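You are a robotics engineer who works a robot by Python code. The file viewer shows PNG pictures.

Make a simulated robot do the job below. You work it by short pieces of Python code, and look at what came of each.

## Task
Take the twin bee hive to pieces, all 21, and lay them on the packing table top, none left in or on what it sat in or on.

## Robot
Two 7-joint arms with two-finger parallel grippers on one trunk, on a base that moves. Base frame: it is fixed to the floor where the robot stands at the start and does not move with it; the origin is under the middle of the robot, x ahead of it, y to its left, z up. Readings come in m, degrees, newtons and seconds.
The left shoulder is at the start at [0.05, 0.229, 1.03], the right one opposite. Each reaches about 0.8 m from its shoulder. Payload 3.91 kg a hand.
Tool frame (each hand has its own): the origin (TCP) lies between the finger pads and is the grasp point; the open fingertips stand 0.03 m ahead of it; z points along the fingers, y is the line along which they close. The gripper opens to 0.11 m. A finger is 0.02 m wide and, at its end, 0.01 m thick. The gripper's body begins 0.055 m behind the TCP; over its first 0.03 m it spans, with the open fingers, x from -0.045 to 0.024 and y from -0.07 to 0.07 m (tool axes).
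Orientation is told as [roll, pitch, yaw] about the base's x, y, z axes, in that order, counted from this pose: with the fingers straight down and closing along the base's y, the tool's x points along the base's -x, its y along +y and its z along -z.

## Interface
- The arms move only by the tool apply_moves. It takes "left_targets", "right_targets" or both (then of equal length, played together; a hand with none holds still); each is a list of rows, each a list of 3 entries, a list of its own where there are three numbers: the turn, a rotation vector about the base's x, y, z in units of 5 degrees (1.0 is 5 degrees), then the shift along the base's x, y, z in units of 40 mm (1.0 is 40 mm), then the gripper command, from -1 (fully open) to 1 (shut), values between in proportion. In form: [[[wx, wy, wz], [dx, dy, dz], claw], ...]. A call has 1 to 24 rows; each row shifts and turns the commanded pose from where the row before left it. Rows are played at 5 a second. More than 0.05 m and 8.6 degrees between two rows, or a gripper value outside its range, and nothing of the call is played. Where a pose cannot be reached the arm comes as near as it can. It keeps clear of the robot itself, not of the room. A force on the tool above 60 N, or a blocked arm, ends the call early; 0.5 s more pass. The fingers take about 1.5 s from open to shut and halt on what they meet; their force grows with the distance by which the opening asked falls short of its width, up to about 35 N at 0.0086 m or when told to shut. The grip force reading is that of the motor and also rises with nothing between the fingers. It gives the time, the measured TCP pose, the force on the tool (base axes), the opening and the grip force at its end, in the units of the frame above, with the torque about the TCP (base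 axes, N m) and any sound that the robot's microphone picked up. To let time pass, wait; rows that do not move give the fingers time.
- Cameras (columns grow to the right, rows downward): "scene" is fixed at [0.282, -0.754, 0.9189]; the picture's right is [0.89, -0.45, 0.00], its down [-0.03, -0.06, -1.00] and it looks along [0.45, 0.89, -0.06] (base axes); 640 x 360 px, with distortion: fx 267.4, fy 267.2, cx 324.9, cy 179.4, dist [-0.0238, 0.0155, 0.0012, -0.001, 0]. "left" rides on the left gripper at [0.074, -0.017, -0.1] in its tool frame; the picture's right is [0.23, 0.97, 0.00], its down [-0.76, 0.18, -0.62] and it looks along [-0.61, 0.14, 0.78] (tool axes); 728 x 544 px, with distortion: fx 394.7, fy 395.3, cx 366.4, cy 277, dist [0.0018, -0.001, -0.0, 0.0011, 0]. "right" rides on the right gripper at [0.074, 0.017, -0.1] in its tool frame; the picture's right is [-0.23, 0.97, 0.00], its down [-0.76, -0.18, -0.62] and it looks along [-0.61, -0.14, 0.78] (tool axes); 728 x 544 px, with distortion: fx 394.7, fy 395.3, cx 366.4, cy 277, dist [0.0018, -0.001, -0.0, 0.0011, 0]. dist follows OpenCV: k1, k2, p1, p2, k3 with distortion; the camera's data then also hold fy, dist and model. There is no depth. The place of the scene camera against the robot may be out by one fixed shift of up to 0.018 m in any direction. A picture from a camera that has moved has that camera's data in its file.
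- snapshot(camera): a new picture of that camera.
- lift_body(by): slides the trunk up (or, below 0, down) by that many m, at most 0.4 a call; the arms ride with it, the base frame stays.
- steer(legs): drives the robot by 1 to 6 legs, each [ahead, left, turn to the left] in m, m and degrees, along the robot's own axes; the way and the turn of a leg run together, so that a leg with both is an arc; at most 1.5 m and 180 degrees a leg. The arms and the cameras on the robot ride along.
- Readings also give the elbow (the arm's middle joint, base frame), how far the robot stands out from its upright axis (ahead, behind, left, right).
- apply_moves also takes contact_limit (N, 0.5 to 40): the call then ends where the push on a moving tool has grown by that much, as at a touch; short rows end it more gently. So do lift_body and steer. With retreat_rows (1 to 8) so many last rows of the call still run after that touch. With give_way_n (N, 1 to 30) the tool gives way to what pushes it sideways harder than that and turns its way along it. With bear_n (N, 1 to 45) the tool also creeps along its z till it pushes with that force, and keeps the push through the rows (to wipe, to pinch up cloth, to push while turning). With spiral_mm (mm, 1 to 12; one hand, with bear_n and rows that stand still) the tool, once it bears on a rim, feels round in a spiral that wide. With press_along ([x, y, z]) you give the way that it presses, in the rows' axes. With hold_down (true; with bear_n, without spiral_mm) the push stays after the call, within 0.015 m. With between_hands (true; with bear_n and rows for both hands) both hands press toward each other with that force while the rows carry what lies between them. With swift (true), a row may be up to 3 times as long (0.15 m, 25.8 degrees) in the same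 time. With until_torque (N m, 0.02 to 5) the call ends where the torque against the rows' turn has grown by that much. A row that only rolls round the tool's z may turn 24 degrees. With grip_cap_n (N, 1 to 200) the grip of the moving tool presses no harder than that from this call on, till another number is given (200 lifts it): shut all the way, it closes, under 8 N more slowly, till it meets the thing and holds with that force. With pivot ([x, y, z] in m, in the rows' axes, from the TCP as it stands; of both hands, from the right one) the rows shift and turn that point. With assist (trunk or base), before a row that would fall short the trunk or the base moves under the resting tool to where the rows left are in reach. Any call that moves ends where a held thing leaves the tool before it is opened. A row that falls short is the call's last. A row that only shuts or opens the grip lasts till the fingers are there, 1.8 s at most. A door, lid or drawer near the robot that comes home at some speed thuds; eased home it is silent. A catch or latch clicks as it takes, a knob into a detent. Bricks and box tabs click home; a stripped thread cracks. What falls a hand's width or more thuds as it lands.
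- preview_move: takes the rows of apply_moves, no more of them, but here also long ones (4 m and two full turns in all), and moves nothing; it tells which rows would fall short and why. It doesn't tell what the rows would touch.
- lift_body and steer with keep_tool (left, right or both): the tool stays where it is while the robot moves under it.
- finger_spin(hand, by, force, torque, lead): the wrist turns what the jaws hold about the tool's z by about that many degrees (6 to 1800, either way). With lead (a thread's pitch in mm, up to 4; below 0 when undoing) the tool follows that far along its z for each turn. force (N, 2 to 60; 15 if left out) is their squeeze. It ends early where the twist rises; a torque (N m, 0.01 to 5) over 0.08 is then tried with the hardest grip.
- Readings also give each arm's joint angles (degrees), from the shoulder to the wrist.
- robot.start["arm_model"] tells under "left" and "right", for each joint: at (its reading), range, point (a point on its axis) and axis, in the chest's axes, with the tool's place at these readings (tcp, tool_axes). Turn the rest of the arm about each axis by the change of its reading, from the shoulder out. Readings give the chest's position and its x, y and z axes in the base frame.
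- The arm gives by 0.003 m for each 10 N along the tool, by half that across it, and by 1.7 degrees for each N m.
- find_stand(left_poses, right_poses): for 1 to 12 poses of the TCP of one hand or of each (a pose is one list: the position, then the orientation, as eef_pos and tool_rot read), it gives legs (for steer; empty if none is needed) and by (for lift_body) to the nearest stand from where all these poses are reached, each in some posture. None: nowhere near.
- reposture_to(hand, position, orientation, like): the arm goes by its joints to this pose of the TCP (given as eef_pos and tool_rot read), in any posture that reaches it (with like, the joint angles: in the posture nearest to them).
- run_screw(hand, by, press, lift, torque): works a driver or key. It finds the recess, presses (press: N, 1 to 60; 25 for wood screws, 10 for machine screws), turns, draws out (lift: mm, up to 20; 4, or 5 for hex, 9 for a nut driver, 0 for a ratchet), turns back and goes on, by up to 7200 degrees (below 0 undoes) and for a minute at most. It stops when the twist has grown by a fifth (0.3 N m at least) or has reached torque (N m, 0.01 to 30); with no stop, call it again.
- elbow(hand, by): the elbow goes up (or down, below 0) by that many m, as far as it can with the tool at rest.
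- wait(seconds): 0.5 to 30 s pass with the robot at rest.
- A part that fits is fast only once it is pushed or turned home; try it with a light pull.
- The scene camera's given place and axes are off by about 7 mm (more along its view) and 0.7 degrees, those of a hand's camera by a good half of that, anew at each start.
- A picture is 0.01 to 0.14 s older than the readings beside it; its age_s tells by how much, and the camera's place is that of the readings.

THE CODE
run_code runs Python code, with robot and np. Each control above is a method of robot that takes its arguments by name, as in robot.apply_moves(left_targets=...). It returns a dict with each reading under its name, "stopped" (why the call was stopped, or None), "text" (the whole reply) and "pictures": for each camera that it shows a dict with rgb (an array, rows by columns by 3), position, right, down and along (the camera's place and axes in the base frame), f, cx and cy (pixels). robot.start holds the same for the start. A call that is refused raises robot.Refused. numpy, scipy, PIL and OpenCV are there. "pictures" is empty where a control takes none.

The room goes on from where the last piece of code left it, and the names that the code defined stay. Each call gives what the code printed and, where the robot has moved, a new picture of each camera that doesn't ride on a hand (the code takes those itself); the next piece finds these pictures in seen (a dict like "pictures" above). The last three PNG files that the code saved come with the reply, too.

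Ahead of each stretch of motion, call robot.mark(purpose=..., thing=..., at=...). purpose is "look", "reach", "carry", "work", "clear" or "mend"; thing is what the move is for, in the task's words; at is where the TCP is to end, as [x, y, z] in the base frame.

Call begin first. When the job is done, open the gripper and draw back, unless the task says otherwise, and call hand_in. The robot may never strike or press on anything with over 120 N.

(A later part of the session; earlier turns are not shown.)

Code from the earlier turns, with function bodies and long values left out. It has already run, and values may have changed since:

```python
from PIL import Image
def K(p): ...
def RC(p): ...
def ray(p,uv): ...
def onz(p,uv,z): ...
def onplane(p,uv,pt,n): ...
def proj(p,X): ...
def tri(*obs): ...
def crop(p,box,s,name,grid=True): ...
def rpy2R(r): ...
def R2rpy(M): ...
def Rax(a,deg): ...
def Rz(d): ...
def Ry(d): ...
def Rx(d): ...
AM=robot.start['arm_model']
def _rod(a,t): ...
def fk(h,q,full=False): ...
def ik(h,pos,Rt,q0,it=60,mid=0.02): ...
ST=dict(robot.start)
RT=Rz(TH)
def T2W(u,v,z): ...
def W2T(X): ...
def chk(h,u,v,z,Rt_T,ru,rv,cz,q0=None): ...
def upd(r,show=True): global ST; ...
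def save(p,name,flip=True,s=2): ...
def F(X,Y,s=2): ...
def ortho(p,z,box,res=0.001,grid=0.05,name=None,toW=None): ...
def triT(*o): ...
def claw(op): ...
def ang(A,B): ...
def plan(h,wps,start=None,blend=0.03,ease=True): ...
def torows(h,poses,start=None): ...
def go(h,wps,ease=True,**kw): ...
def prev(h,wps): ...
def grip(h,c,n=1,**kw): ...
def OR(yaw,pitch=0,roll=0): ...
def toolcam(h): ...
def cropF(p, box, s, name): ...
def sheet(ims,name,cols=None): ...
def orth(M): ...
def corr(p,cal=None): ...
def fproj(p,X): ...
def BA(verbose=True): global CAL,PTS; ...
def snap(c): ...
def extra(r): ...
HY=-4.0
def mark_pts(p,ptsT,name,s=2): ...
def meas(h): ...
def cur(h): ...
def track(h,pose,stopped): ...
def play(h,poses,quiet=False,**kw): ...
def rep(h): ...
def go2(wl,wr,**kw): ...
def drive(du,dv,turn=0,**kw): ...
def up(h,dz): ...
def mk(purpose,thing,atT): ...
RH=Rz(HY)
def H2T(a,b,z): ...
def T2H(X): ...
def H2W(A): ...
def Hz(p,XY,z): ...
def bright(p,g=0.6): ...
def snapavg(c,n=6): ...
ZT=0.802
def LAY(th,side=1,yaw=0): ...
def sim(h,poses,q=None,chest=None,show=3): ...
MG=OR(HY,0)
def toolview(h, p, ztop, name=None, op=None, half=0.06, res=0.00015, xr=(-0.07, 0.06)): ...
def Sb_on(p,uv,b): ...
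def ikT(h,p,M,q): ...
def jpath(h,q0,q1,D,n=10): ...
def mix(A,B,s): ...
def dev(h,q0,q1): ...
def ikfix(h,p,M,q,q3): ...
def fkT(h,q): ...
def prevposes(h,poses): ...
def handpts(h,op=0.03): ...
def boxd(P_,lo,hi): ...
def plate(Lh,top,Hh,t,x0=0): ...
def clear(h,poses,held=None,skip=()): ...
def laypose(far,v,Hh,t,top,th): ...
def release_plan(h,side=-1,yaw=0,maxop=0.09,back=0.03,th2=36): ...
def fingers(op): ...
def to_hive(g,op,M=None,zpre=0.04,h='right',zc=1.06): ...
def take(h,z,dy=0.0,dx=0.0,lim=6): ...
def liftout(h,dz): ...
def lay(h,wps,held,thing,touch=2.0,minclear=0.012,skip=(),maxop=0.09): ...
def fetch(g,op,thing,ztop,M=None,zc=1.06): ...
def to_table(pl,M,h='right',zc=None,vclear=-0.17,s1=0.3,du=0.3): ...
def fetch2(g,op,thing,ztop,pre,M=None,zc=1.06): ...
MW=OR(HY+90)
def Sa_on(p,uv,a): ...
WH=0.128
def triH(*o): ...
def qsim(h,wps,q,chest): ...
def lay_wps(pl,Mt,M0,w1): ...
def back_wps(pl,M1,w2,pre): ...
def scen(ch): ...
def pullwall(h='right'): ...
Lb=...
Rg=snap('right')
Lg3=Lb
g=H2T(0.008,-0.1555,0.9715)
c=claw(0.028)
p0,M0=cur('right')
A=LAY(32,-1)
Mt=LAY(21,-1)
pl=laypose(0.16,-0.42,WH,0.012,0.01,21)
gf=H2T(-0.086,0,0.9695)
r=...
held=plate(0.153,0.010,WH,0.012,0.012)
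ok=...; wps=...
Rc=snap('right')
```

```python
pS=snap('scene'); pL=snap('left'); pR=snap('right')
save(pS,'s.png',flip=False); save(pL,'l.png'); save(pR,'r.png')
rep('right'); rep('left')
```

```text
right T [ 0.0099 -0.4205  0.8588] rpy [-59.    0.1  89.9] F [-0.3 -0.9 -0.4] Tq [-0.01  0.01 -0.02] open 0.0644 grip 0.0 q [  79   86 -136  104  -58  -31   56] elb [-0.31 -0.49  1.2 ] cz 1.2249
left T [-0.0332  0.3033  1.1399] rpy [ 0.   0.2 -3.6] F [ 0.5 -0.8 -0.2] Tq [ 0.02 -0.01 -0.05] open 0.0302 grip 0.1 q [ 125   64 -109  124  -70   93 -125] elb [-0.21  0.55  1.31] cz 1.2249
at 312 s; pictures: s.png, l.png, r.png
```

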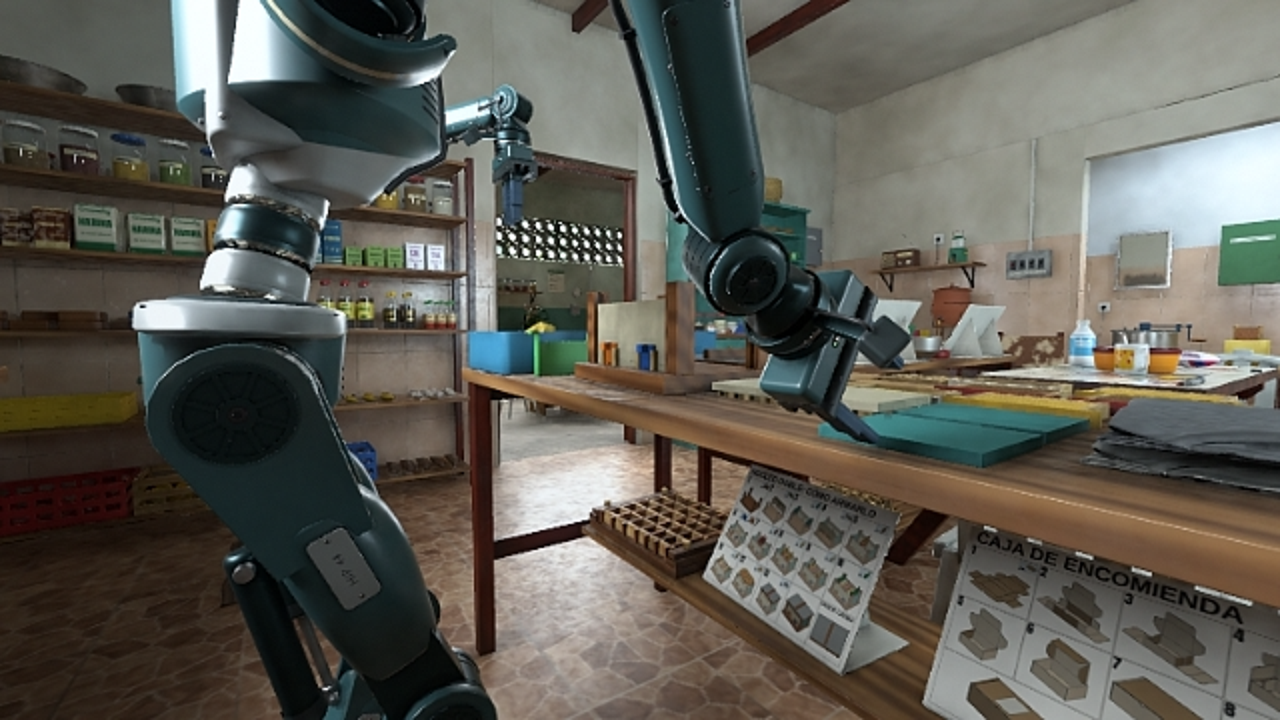

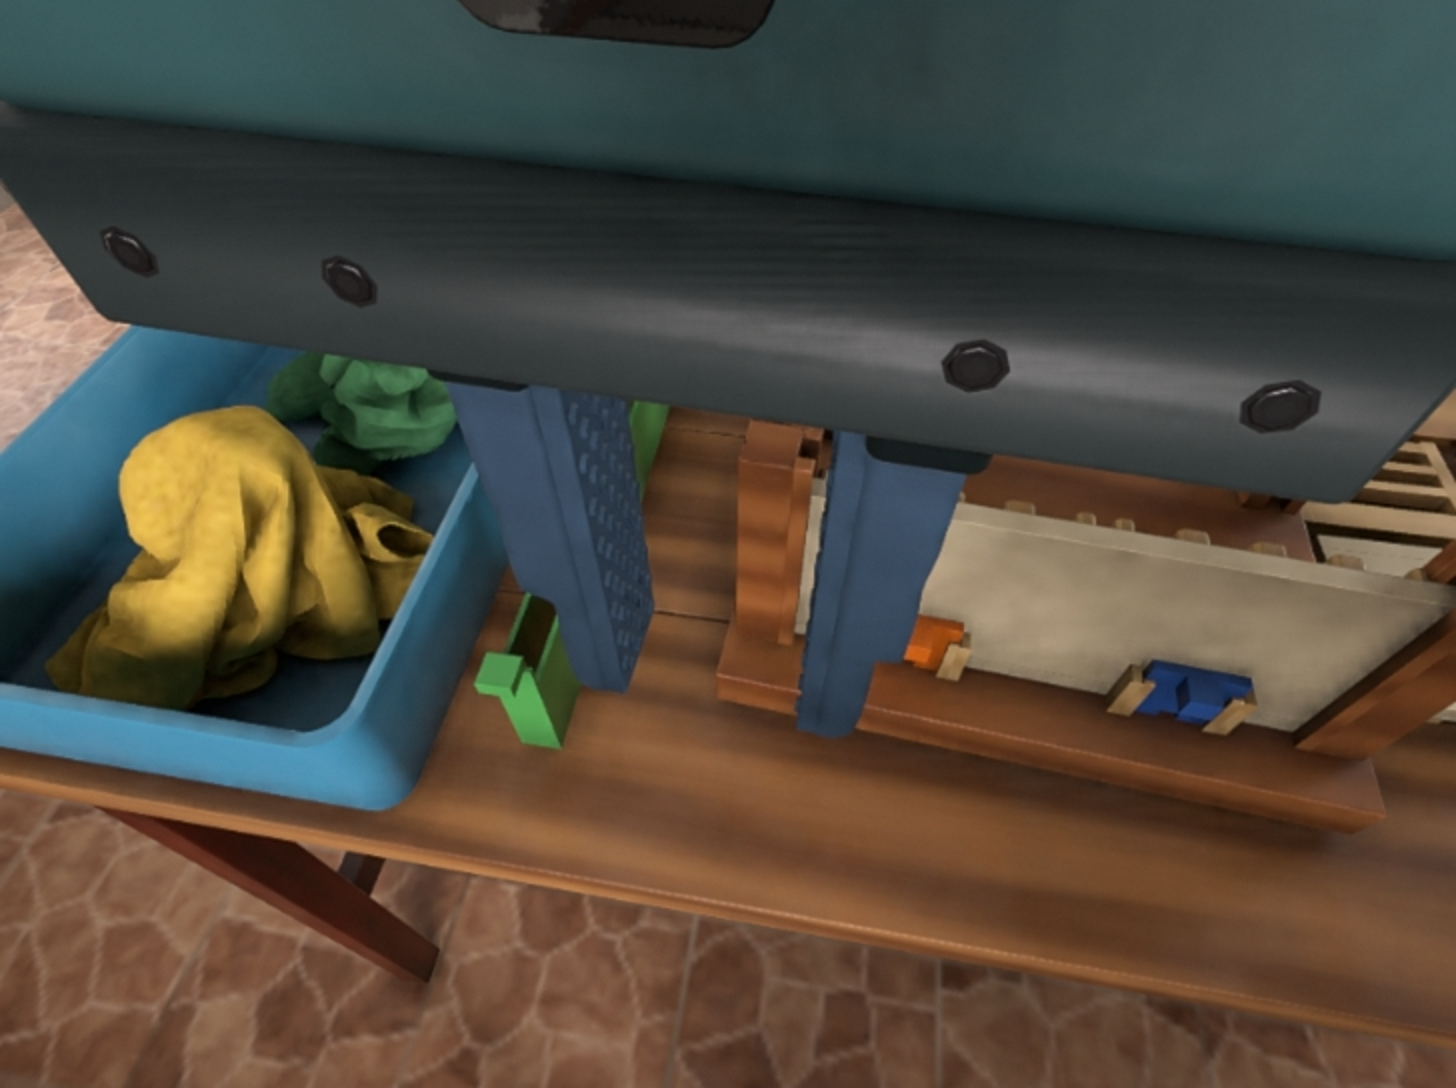

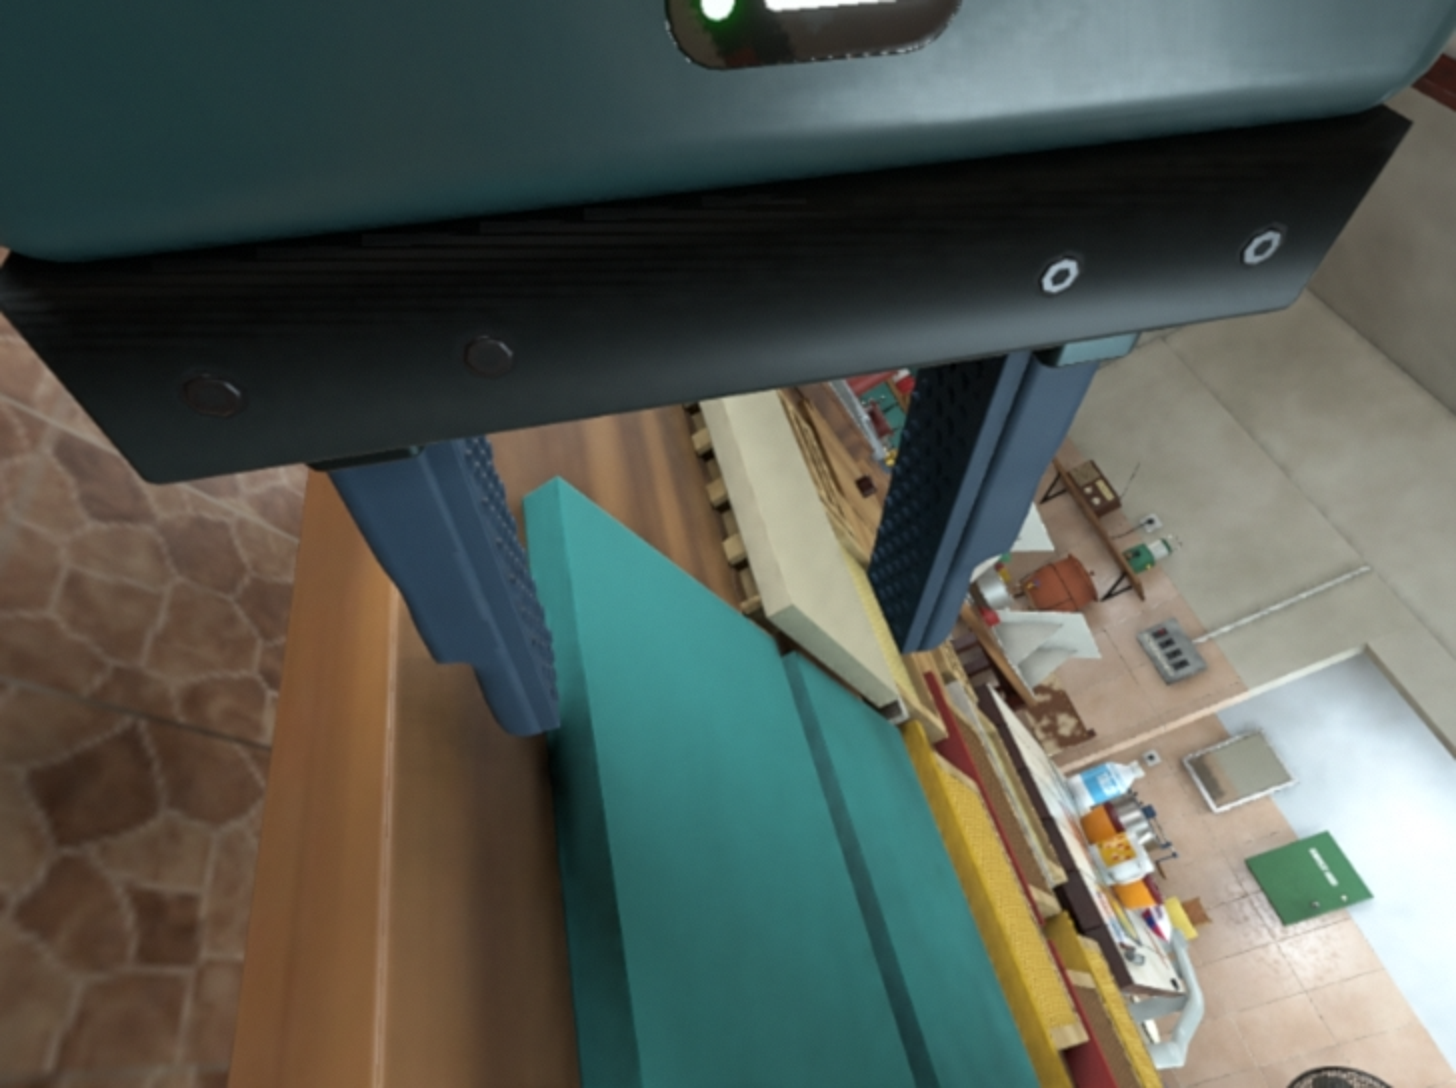

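```python
print(AM['right']['range']); print(AM['left']['range'])
CH=W2T(ST['chest position']); print(CH, (RT.T@np.array(ST['chest axes']).T).round(3))
def gatepose(b,phi,ac=-0.1075,zc=0.873):
    M=OR(HY,phi); return H2T(ac,b,zc)-M@np.array([-0.01,0,0.03]),M
def gatelay(phi,psi,u,v,ac=-0.1075,zc=0.873):
    # gate frame: origin = centre of the plate's back face (a=-0.0975,z=0.856)
    M=OR(0,phi); rel=np.array([ac+0.0975,0,zc-0.856])-M@np.array([-0.01,0,0.03])
    Q=Rz(psi)@Ry(90); return np.array([u,v,ZT])+Q@rel,Q@M
qR=np.array(ST['right_joint angles']); qL=np.array(ST['left_joint angles'])
p0,M0=cur('right'); A=LAY(32,-1)
for phi in (35,45,55,65):
    g,Mg=gatepose(-0.07,phi); pre=g-0.06*Mg[:,2]
    w=[(p0+[-0.012,0.006,0.03],A,1),((0.0,-0.25,0.96),mix(A,Mg,0.35),1),(pre+[-0.01,-0.05,0.02],mix(A,Mg,0.9),1),(pre,Mg,1),(g,Mg,1)]
    q1,t=qsim('right',w,qR,CH); print('R phi',phi,g.round(3),q1.round(0),t)
    for psi in (-45,-90,-120,-150):
        pl,Ml=gatelay(phi,psi,0.045,0.07)
        w=[(g+[0,0,0.045],Mg,1),(g+[-0.04,0,0.055],mix(Mg,Ml,0.15),1),(pl+[0,0,0.06],mix(Mg,Ml,0.85),1),(pl,Ml,1)]
        q2,t=qsim('right',w,q1,CH); print('     psi',psi,'turn %d'%ang(Mg,Ml),q2.round(0),t)
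p0,M0=cur('left')
for phi in (30,40,50,60):
    g,Mg=gatepose(0.073,phi); pre=g-0.06*Mg[:,2]
    w=[(pre,Mg,1),(g,Mg,1)]
    q1,t=qsim('left',w,qL,CH); print('L phi',phi,g.round(3),q1.round(0),t)
    for psi in (45,90,120,150):
        pl,Ml=gatelay(phi,psi,0.05,0.2)
        w=[(g+[0,0,0.045],Mg,1),(g+[-0.04,0,0.055],mix(Mg,Ml,0.15),1),(pl+[0,0,0.06],mix(Mg,Ml,0.85),1),(pl,Ml,1)]
        q2,t=qsim('left',w,q1,CH); print('     psi',psi,'turn %d'%ang(Mg,Ml),q2.round(0),t)
```

```text
[[-66.0, 170.0], [-23.0, 147.0], [-147.0, 147.0], [2.0, 144.0], [-164.0, 164.0], [-115.0, 115.0], [-172.0, 172.0]]
[[-66.0, 170.0], [-23.0, 147.0], [-147.0, 147.0], [2.0, 144.0], [-164.0, 164.0], [-115.0, 115.0], [-172.0, 172.0]]
[-0.38889285  0.0516093   1.2249    ] [[ 1.     0.006  0.   ]
 [-0.006  1.     0.   ]
 [ 0.     0.     1.   ]]
R phi 35 [0.096 0.084 0.892] [ 63.   8. -92.  90.  28. -84.  92.] err 0.000 dq 15 q3min -134 q4 90..139 q5 -54..32 q6 -96..-27 q7 28..93
     psi -45 turn 97 [ 54.   2. -58.  30.  97. -96.  64.] err 0.000 dq 13 q3min -91 q4 29..97 q5 29..96 q6 -95..-85 q7 63..92
     psi -90 turn 117 [ 26.  25. -45.  85.  85. -59. 112.] err 0.000 dq 4 q3min -91 q4 84..100 q5 29..84 q6 -92..-59 q7 91..117
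     psi -120 turn 135 [ 10.  25. -41. 104.  46. -42. 154.] err 0.000 dq 6 q3min -91 q4 91..112 q5 29..45 q6 -92..-41 q7 91..154
     psi -150 turn 156 [-14.  -4. -26. 110.  -2. -44. 170.] err 0.000 dq 7 q3min -91 q4 91..118 q5 -1..32 q6 -92..-44 q7 91..169
R phi 45 [0.093 0.085 0.887] [ 59.   8. -93.  92.  13. -86.  95.] err 0.000 dq 13 q3min -134 q4 92..139 q5 -54..16 q6 -99..-27 q7 31..95
     psi -45 turn 97 [ 49.   6. -53.  47.  84. -93.  75.] err 0.000 dq 9 q3min -92 q4 47..101 q5 14..84 q6 -96..-87 q7 74..94
     psi -90 turn 117 [ 25.  19. -40.  88.  67. -69. 122.] err 0.000 dq 4 q3min -92 q4 88..103 q5 14..67 q6 -97..-69 q7 93..124
     psi -120 turn 135 [  9.  16. -36. 105.  36. -60. 156.] err 0.000 dq 5 q3min -92 q4 94..111 q5 14..36 q6 -97..-60 q7 94..155
     psi -150 turn 156 [-10.  -8. -25. 110.  -5. -60. 170.] err 0.000 dq 6 q3min -92 q4 94..116 q5 -4..16 q6 -98..-59 q7 94..169
R phi 55 [0.091 0.085 0.882] [ 54.   8. -95.  92.  -2. -88.  97.] err 0.000 dq 11 q3min -134 q4 92..139 q5 -54..1 q6 -100..-27 q7 35..97
     psi -45 turn 97 [ 45.   5. -48.  59.  70. -95.  82.] err 0.000 dq 8 q3min -93 q4 58..103 q5 0..69 q6 -99..-89 q7 82..96
     psi -90 turn 117 [ 23.  11. -34.  90.  51. -82. 126.] err 0.000 dq 4 q3min -93 q4 89..104 q5 0..50 q6 -101..-82 q7 95..126
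     psi -120 turn 135 [ 10.   6. -30. 103.  26. -77. 153.] err 0.000 dq 5 q3min -93 q4 93..109 q5 0..26 q6 -102..-76 q7 95..153
     psi -150 turn 156 [ -4. -13. -25. 107.  -8. -73. 170.] err 0.000 dq 6 q3min -93 q4 94..112 q5 -8..1 q6 -103..-73 q7 95..170
R phi 65 [0.09  0.085 0.877] [ 49.   7. -96.  89. -16. -88. 100.] err 0.000 dq 10 q3min -134 q4 89..138 q5 -54..-13 q6 -100..-27 q7 38..99
     psi -45 turn 97 [ 41.   3. -44.  67.  55. -98.  87.] err 0.000 dq 7 q3min -95 q4 66..103 q5 -15..54 q6 -103..-89 q7 86..98
     psi -90 turn 117 [ 22.   2. -30.  90.  34. -94. 125.] err 0.000 dq 4 q3min -95 q4 89..102 q5 -15..34 q6 -104..-89 q7 96..125
     psi -120 turn 135 [ 11.  -5. -26.  99.  14. -90. 149.] err 0.000 dq 4 q3min -95 q4 91..104 q5 -15..14 q6 -106..-89 q7 96..148
     psi -150 turn 156 [  2. -17. -24. 103. -11. -85. 170.] err 0.000 dq 5 q3min -95 q4 91..105 q5 -15..-10 q6 -108..-85 q7 96..169
L phi 30 [0.108 0.227 0.894] [  88.   41. -120.  108. -137.   53.  -95.] err 0.000 dq 11 q3min -119 q4 107..126 q5 -136..-72 q6 53..90 q7 -124..-94
     psi 45 turn 99 [  62.   11. -101.   10.  -40.  107. -141.] err 0.000 dq 18 q3min -119 q4 9..113 q5 -134..-39 q6 54..106 q7 -141..-95
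     psi 90 turn 122 [  54.   52.  -91.   77.  -30.   50. -110.] err 0.000 dq 6 q3min -119 q4 76..115 q5 -134..-30 q6 48..57 q7 -110..-94
     psi 120 turn 141 [ 33.  61. -75. 100. -41.  13. -92.] err 0.000 dq 11 q3min -119 q4 100..117 q5 -134..-40 q6 13..56 q7 -96..-67
     psi 150 turn 161 [ -13.   37.  -25.  114. -162.   25.    9.] err 0.000 dq 17 q3min -119 q4 109..124 q5 -162..-127 q6 25..56 q7 -96..14
L phi 40 [0.104 0.227 0.89 ] [  84.   43. -120.  112. -156.   56.  -83.] err 0.000 dq 16 q3min -121 q4 111..130 q5 -156..-73 q6 55..89 q7 -123..-82
     psi 45 turn 99 [  67.   26. -101.   44.  -46.   88. -128.] err 0.000 dq 11 q3min -119 q4 43..119 q5 -154..-45 q6 56..87 q7 -127..-84
     psi 90 turn 122 [ 58.  53. -93.  84. -46.  44. -94.] err 0.000 dq 6 q3min -119 q4 84..120 q5 -154..-46 q6 44..59 q7 -94..-79
     psi 120 turn 141 [ 55.  61. -98. 104. -86.  10. -38.] err 0.000 dq 7 q3min -119 q4 104..122 q5 -153..-86 q6 10..59 q7 -85..-31
     psi 150 turn 161 [  -3.   42.  -33.  117. -162.   40.   19.] err 0.000 dq 18 q3min -119 q4 113..126 q5 -162..-145 q6 39..61 q7 -84..27
L phi 50 [0.102 0.227 0.885] [ 100.   26. -145.  112. -162.   57.  -54.] err 0.027 dq 24 q3min -145 q4 112..135 q5 -162..-73 q6 56..90 q7 -123..-53
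     psi 45 turn 99 [  74.   30. -110.   59.  -48.   75. -121.] err 0.005 dq 12 q3min -143 q4 59..123 q5 -162..-47 q6 49..74 q7 -120..-56
     psi 90 turn 122 [  69.   52. -105.   90.  -57.   39.  -79.] err 0.007 dq 10 q3min -143 q4 89..124 q5 -162..-57 q6 39..60 q7 -78..-56
     psi 120 turn 141 [  64.   59. -104.  107. -110.   21.   -8.] err 0.009 dq 9 q3min -143 q4 106..125 q5 -162..-110 q6 20..62 q7 -64..-8
     psi 150 turn 161 [  39.   56.  -80.  117. -162.   44.   51.] err 0.011 dq 11 q3min -143 q4 114..126 q5 -162..-151 q6 44..64 q7 -62..52
L phi 60 [0.1   0.227 0.879] [  98.   20. -145.  111. -162.   67.  -48.] err 0.062 dq 30 q3min -145 q4 110..138 q5 -162..-73 q6 66..90 q7 -123..-46
     psi 45 turn 99 [  84.   30. -124.   71.  -48.   62. -114.] err 0.035 dq 15 q3min -145 q4 70..125 q5 -162..-47 q6 37..67 q7 -114..-47
     psi 90 turn 122 [  81.   47. -119.   94.  -67.   36.  -63.] err 0.038 dq 8 q3min -145 q4 93..125 q5 -162..-67 q6 35..67 q7 -62..-34
     psi 120 turn 141 [  77.   53. -116.  107. -113.   28.    4.] err 0.041 dq 6 q3min -145 q4 106..126 q5 -162..-112 q6 28..69 q7 -48..3
     psi 150 turn 161 [  68.   51. -108.  115. -148.   46.   59.] err 0.043 dq 7 q3min -145 q4 112..126 q5 -162..-142 q6 46..74 q7 -47..58
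at 312 s; pictures: none, as the robot has not moved
```

```python
p0,M0=cur('right'); A=LAY(32,-1); PHI=45
g,Mg=gatepose(-0.07,PHI); pre=g-0.04*Mg[:,2]; cg=claw(0.028)
w=[(p0+[-0.008,0.006,0.035],A,None,0.03),((0.045,-0.26,0.955),mix(A,Mg,0.25),claw(0.05)),((0.05,-0.03,0.945),mix(A,Mg,0.85),cg),(pre,Mg,cg)]
print(qsim('right',w,qR,CH)); ps=plan('right',w); print(len(ps)); clear('right',ps,fingers(0.05))
r=prev('right',w)
for b in (-0.07,0.073):
    pass
pts=[H2T(a,b+d,z) for b in (-0.07,0.073) for a in (-0.119,-0.103) for d in (-0.008,0.008) for z in (0.879,)]+[H2T(-0.119,b+d,0.863) for b in (-0.07,0.073) for d in (-0.008,0.008)]
im=mark_pts(pL,pts,None); im.crop((860,560,1300,780)).resize((1760,880),Image.BICUBIC).save('l.png')
```

```text
(array([ 59.25749651,   8.65934202, -92.25996348, 100.20194315,
        14.09899862, -93.77266484,  95.3733905 ]), 'err 0.000 dq 15 q3min -134 q4 100..132 q5 -55..15 q6 -94..-26 q7 27..95')
17
clear {'held-hive': (0.03, 16), 'held-base': (0.055, 16), 'held-table': (0.021, 0)} of 17
every row is in reach
at 312 s; pictures: scene, l.png
```

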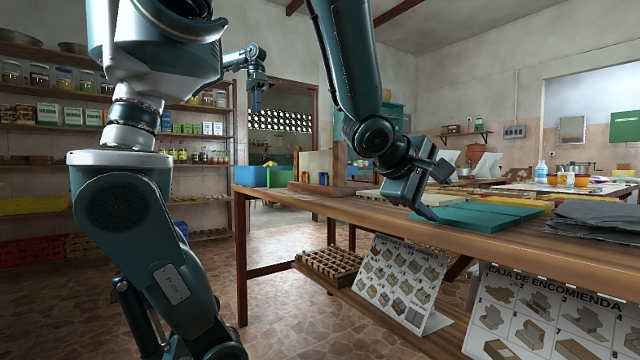

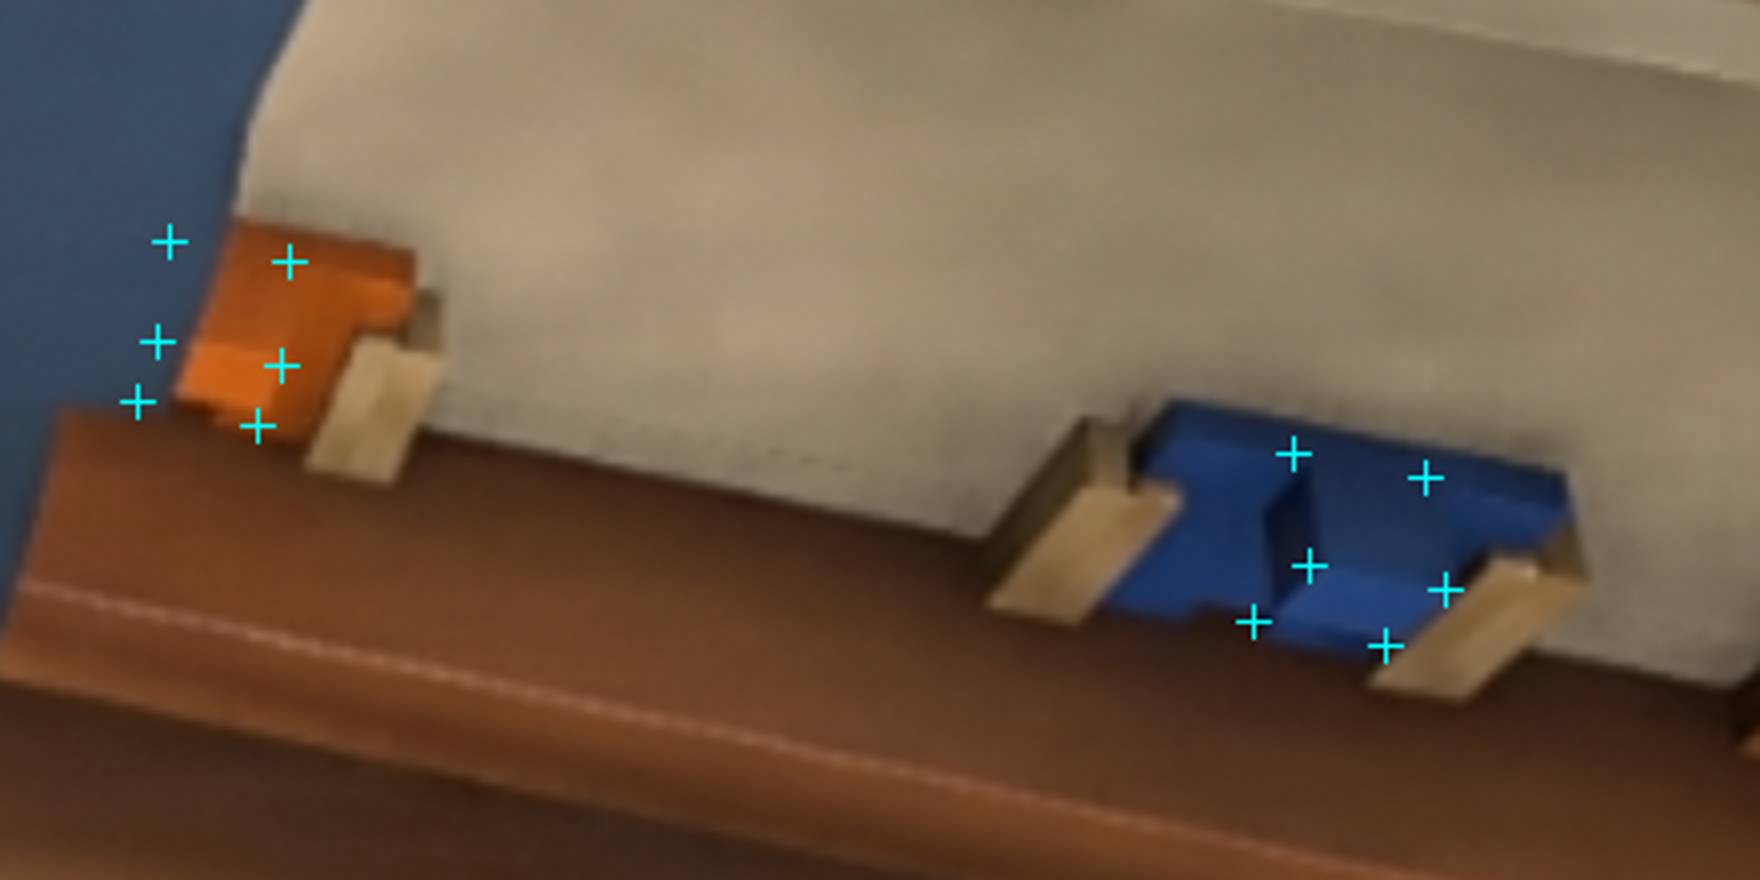

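```python
g,Mg=gatepose(-0.072,PHI); pre=g-0.04*Mg[:,2]
w=[(p0+[-0.008,0.006,0.035],A,None,0.03),((0.045,-0.26,0.955),mix(A,Mg,0.25),claw(0.05)),((0.05,-0.03,0.945),mix(A,Mg,0.85),cg),(pre,Mg,cg)]
r=prev('right',w)
if 'every row' in r['text']:
    mk('reach','blue gate',g); go('right',w)
    pR=snap('right'); pL2=snap('left')
    pts=[H2T(a,b+d,z) for b in (-0.072,0.072) for a in (-0.119,) for d in (-0.008,0.008) for z in (0.879,0.863)]+[H2T(-0.1025,b+d,z) for b in (-0.072,0.072) for d in (-0.023,0.023) for z in (0.879,)]
    mark_pts(pR,pts,'r.png'); save(pL2,'l.png')
```

```text
every row is in reach
right T [0.0625 0.0857 0.9134] rpy [ -0.2 -44.9  -3.9] F [-0.3  0.4  1. ] Tq [-0.01 -0.03 -0.01] open 0.0284 grip 0.2 q [ 57   8 -91 100  12 -94  94] elb [-0.08 -0.2   1.06] cz 1.2257
at 316 s; pictures: scene, r.png, l.png
```

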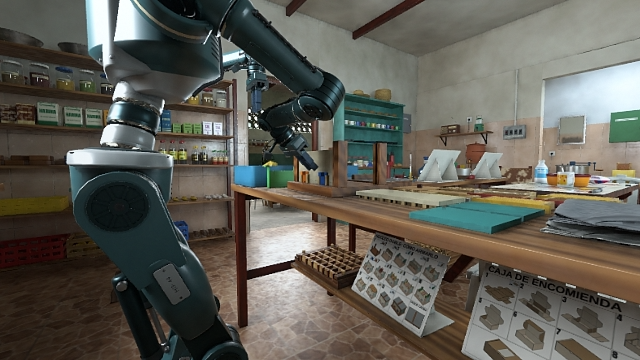

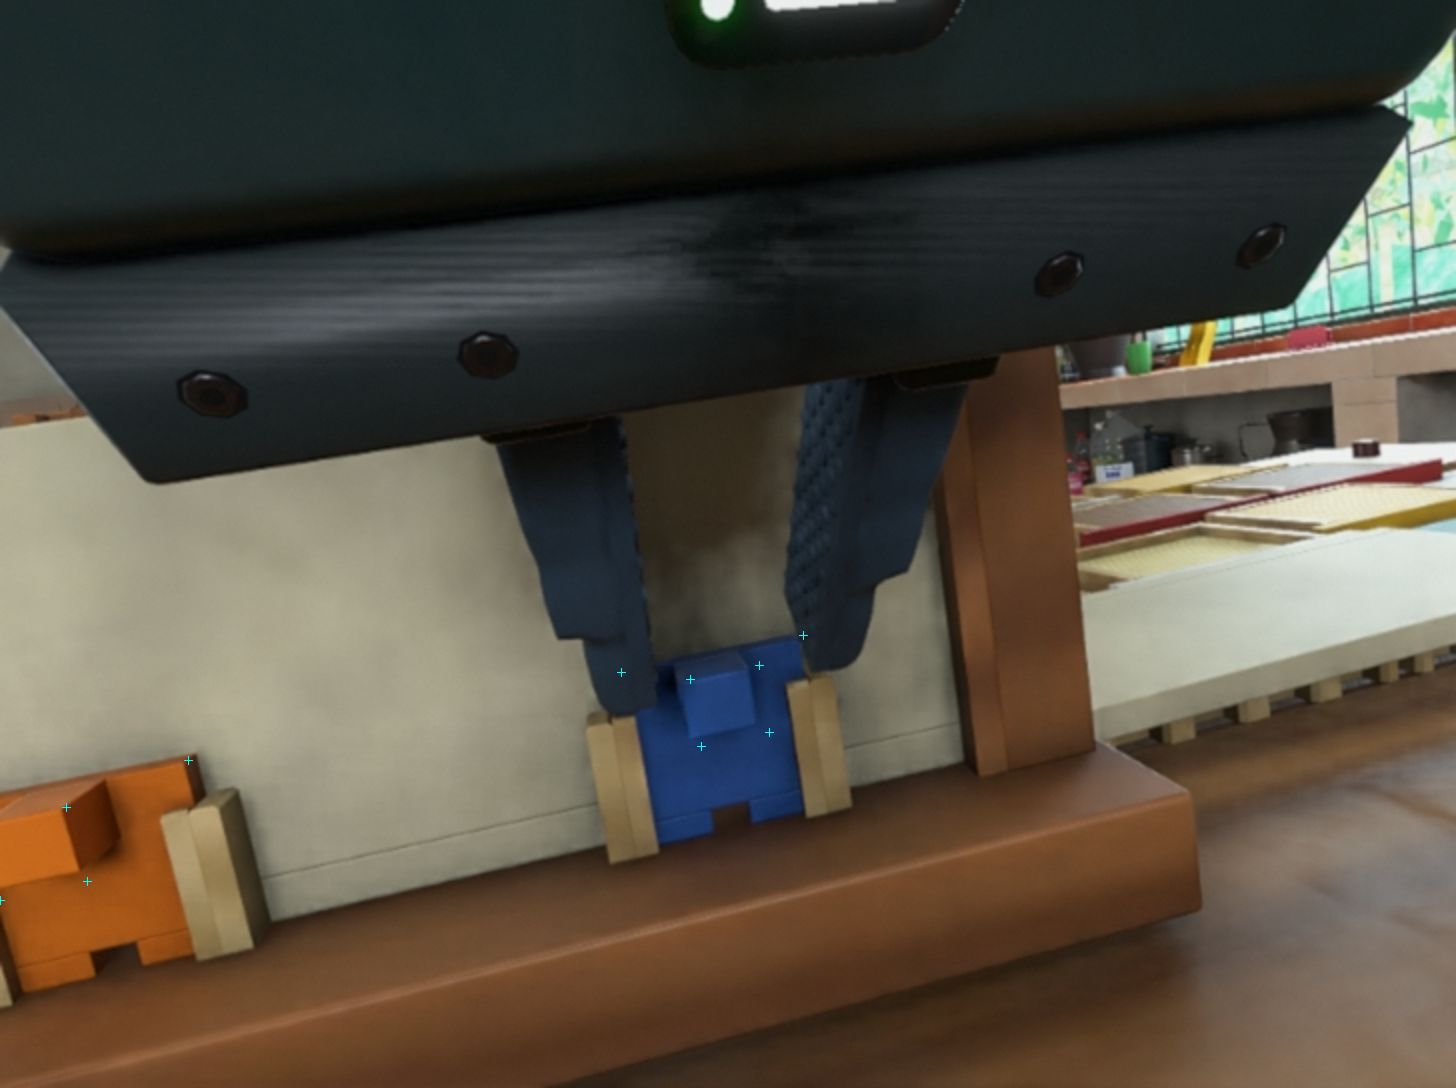

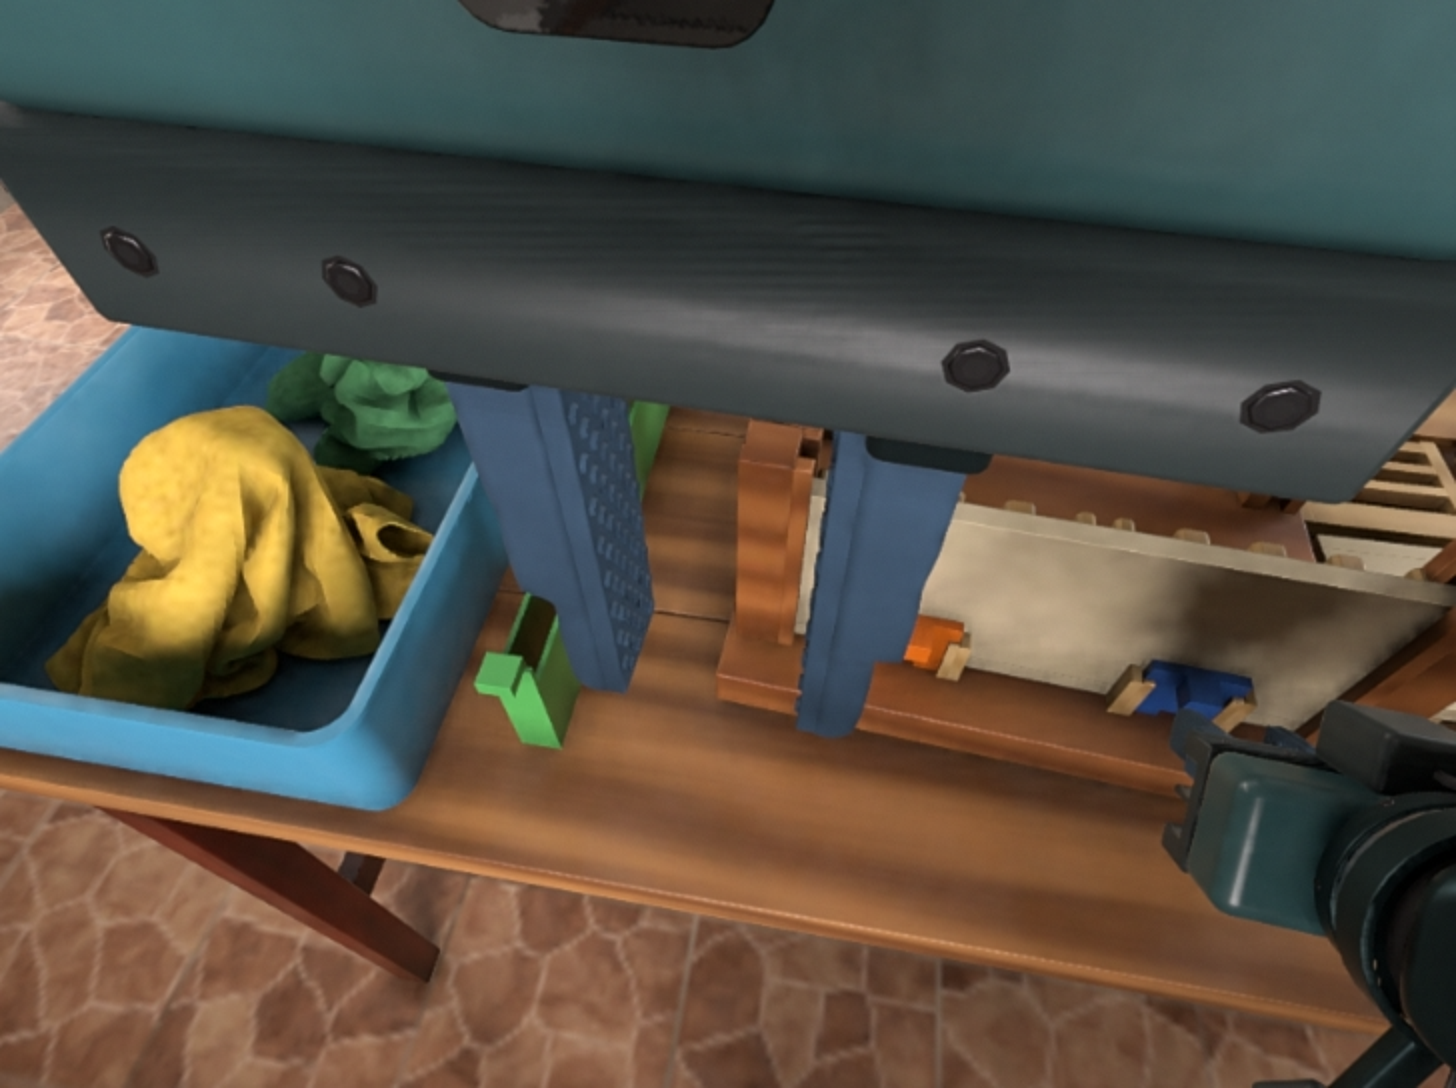

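```python
cropF(bright(pR,0.8),(570,620,870,880),4,'a.png'); cropF(bright(pL,0.7),(1090,630,1290,760),6,'b.png'); cropF(bright(pR,0.8),(0,740,290,1010),4,'c.png')
```

```text
at 316 s; pictures: a.png, b.png, c.png
```

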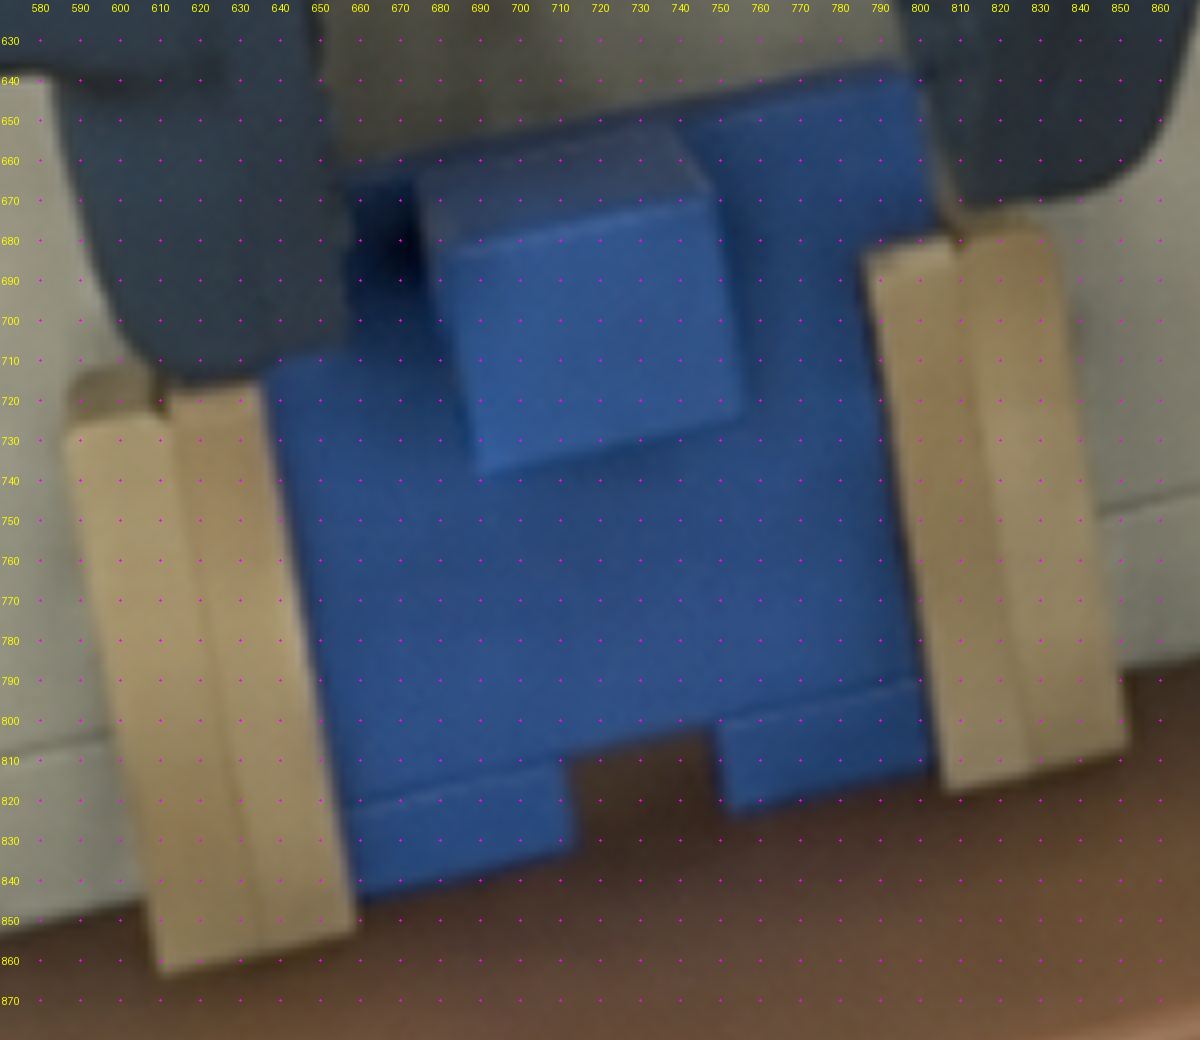

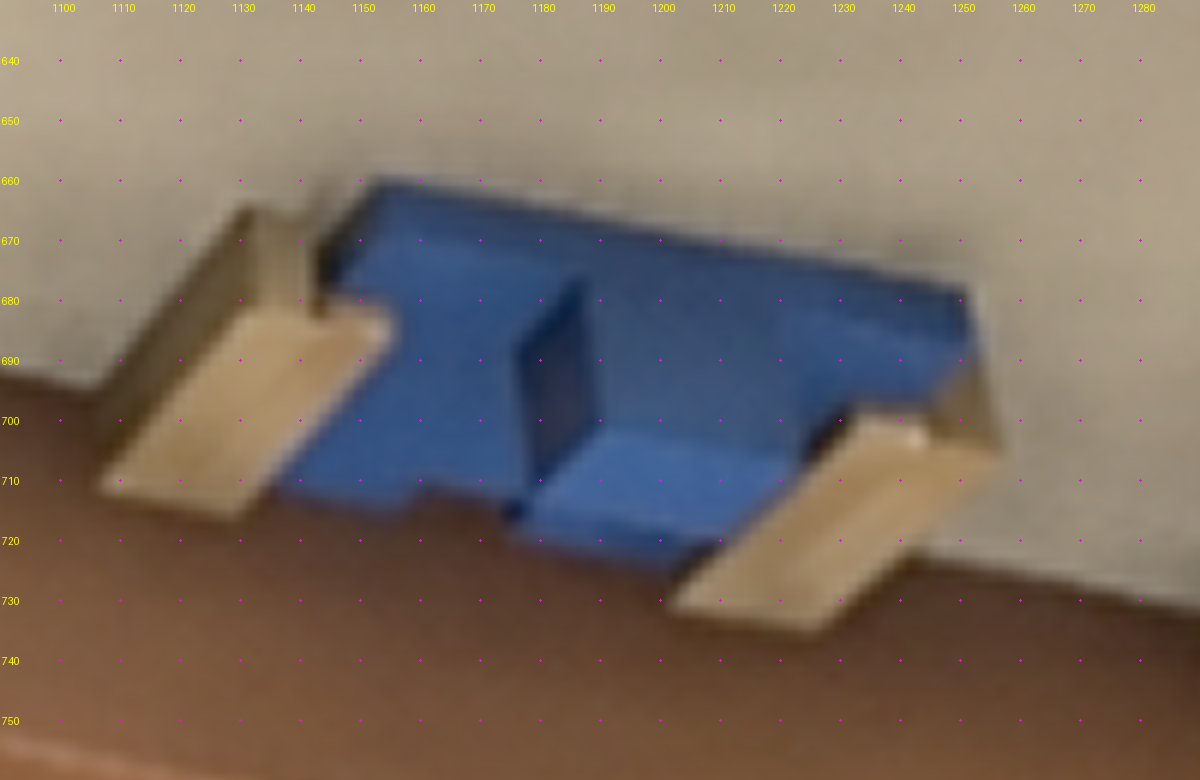

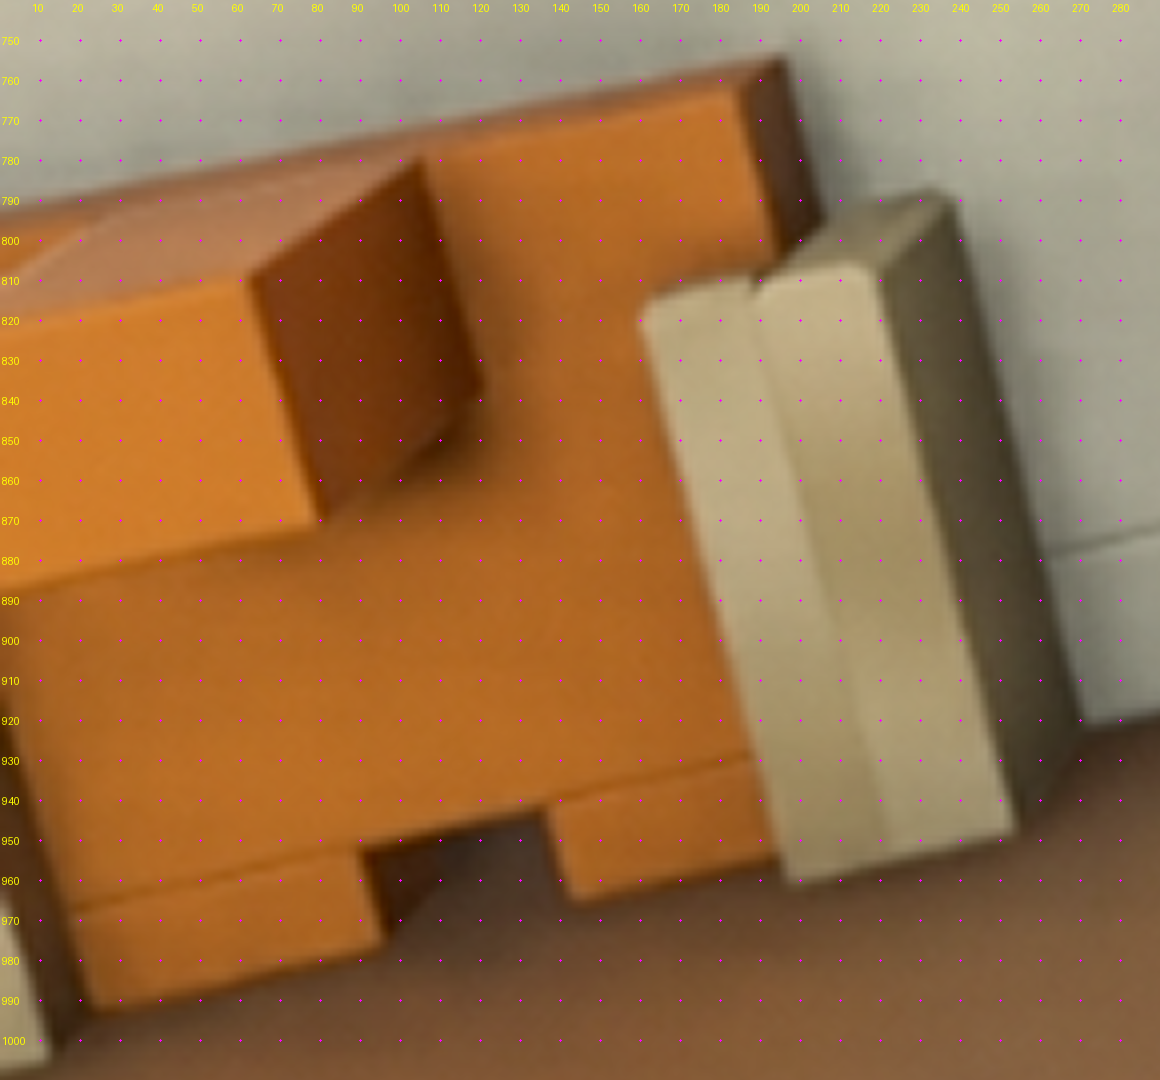

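```python
for nm,a,b in [('knob front top left',(681,682),(1190.5,701)),('knob front bot left',(689,739),(1177,713.5)),('knob front top right',(748,668),(1224,706)),('knob root top left',(674,663),(1187,675.5)),('lipL bot inner',(659,852),(1129,716.5)),('lipL bot outer',(610,864),(1106,712)),('lipR bot inner',(806,818),(1201,731)),('lipR bot outer',(853,807),(1226,735.5)),('lipR top outer',(833,678),(1257,706)),('plate top back right',(797,634),(1251.5,677.5))]:
    print(nm,triH((pR,F(*a)),(pL,F(*b))))
def Ha(p,XY,a): return T2H(W2T(onplane(p,F(*XY),T2W(*H2T(a,0,0.8)),RT@RH[:,0]))).round(4)
for nm,XY in [('lipL bot inner',(659,852)),('lipL bot outer',(610,864)),('lipR bot inner',(806,818)),('lipR bot outer',(853,807)),('or lipR bot in',(197,961)),('or lipR bot out',(254,948)),('or lipL bot in',(13,1005))]: print(nm,Hz(pR,XY,0.833))
for a in (-0.1165,-0.119):
    print(a,[Ha(pR,XY,a) for XY in [(681,682),(748,668),(689,739),(756,724),(63,808),(80,871)]])
print(triH((pR,F(63,808)),(pL,F(930.5,650))))
```

```text
knob front top left (array([-0.119 , -0.0626,  0.8793]), [[np.float64(-1.3), np.float64(1.2)], [np.float64(0.9), np.float64(-0.1)]])
knob front bot left (array([-0.1195, -0.0619,  0.866 ]), [[np.float64(-1.0), np.float64(0.9)], [np.float64(0.6), np.float64(-0.1)]])
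knob front top right (array([-0.118 , -0.0783,  0.8791]), [[np.float64(-1.6), np.float64(1.4)], [np.float64(1.1), np.float64(-0.1)]])
knob root top left (array([-0.1047, -0.0625,  0.8798]), [[np.float64(-1.2), np.float64(1.1)], [np.float64(0.8), np.float64(-0.1)]])
lipL bot inner (array([-0.109 , -0.0508,  0.8358]), [[np.float64(-0.8), np.float64(0.9)], [np.float64(0.5), np.float64(-0.2)]])
lipL bot outer (array([-0.1089, -0.0388,  0.8356]), [[np.float64(-0.7), np.float64(0.8)], [np.float64(0.4), np.float64(-0.1)]])
lipR bot inner (array([-0.1091, -0.0879,  0.8358]), [[np.float64(-1.2), np.float64(1.1)], [np.float64(0.8), np.float64(-0.1)]])
lipR bot outer (array([-0.1088, -0.1005,  0.8357]), [[np.float64(-1.6), np.float64(1.4)], [np.float64(1.1), np.float64(-0.1)]])
lipR top outer (array([-0.1078, -0.1004,  0.869 ]), [[np.float64(-1.4), np.float64(1.1)], [np.float64(1.0), np.float64(0.0)]])
plate top back right (array([-0.0978, -0.095 ,  0.8788]), [[np.float64(-0.9), np.float64(0.7)], [np.float64(0.7), np.float64(-0.0)]])
lipL bot inner [-0.1044 -0.0503  0.833 ]
lipL bot outer [-0.1046 -0.0381  0.833 ]
lipR bot inner [-0.1048 -0.0881  0.833 ]
lipR bot outer [-0.1048 -0.1006  0.833 ]
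or lipR bot in [-0.1044  0.0566  0.833 ]
or lipR bot out [-0.1046  0.0443  0.833 ]
or lipL bot in [-0.1047  0.0945  0.833 ]
-0.1165 [array([-0.1165, -0.062 ,  0.8781]), array([-0.1165, -0.0778,  0.8781]), array([-0.1165, -0.0616,  0.8645]), array([-0.1165, -0.0775,  0.8646]), array([-0.1165,  0.0664,  0.8783]), array([-0.1165,  0.0665,  0.8645])]
-0.119 [array([-0.119 , -0.0619,  0.8789]), array([-0.119 , -0.0774,  0.8789]), array([-0.119 , -0.0615,  0.8655]), array([-0.119 , -0.0772,  0.8656]), array([-0.119 ,  0.0647,  0.8791]), array([-0.119 ,  0.0648,  0.8655])]
(array([-0.1182,  0.065 ,  0.879 ]), [[np.float64(-0.4), np.float64(0.3)], [np.float64(0.1), np.float64(-0.1)]])
at 316 s; pictures: none, as the robot has not moved
```

```python
AC,ZC=-0.1055,0.872
g,Mg=gatepose(-0.0698,PHI,AC,ZC); mk('reach','blue gate',g)
r=go('right',[(g-0.018*Mg[:,2],Mg,None,0.012),(g,Mg,None,0.008)],ease=False,contact_limit=3)
if not r['stopped']:
    grip('right',1)
pR=snap('right'); save(bright(pR,0.8),'r.png'); cropF(bright(snap('left'),0.7),(1050,600,1350,800),4,'l.png')
print(T2H(meas('right')[0]+meas('right')[1]@[-0.01,0,0.03]))
```

```text
STOPPED stopped in row 5 (right hand): the force on the tool changed by as much as was asked; the 
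right T [0.0945 0.0849 0.8867] rpy [  0.2 -45.3  -4.1] F [-0.4 -0.1 -0.6] Tq [ 0.02 -0.01  0.01] open 0.0284 grip 0.1 q [ 57   8 -92  92  12 -86  93] elb [-0.08 -0.2   1.06] cz 1.2232
[-0.10607541 -0.06959215  0.87270628]
at 318 s; pictures: scene, r.png, l.png
```

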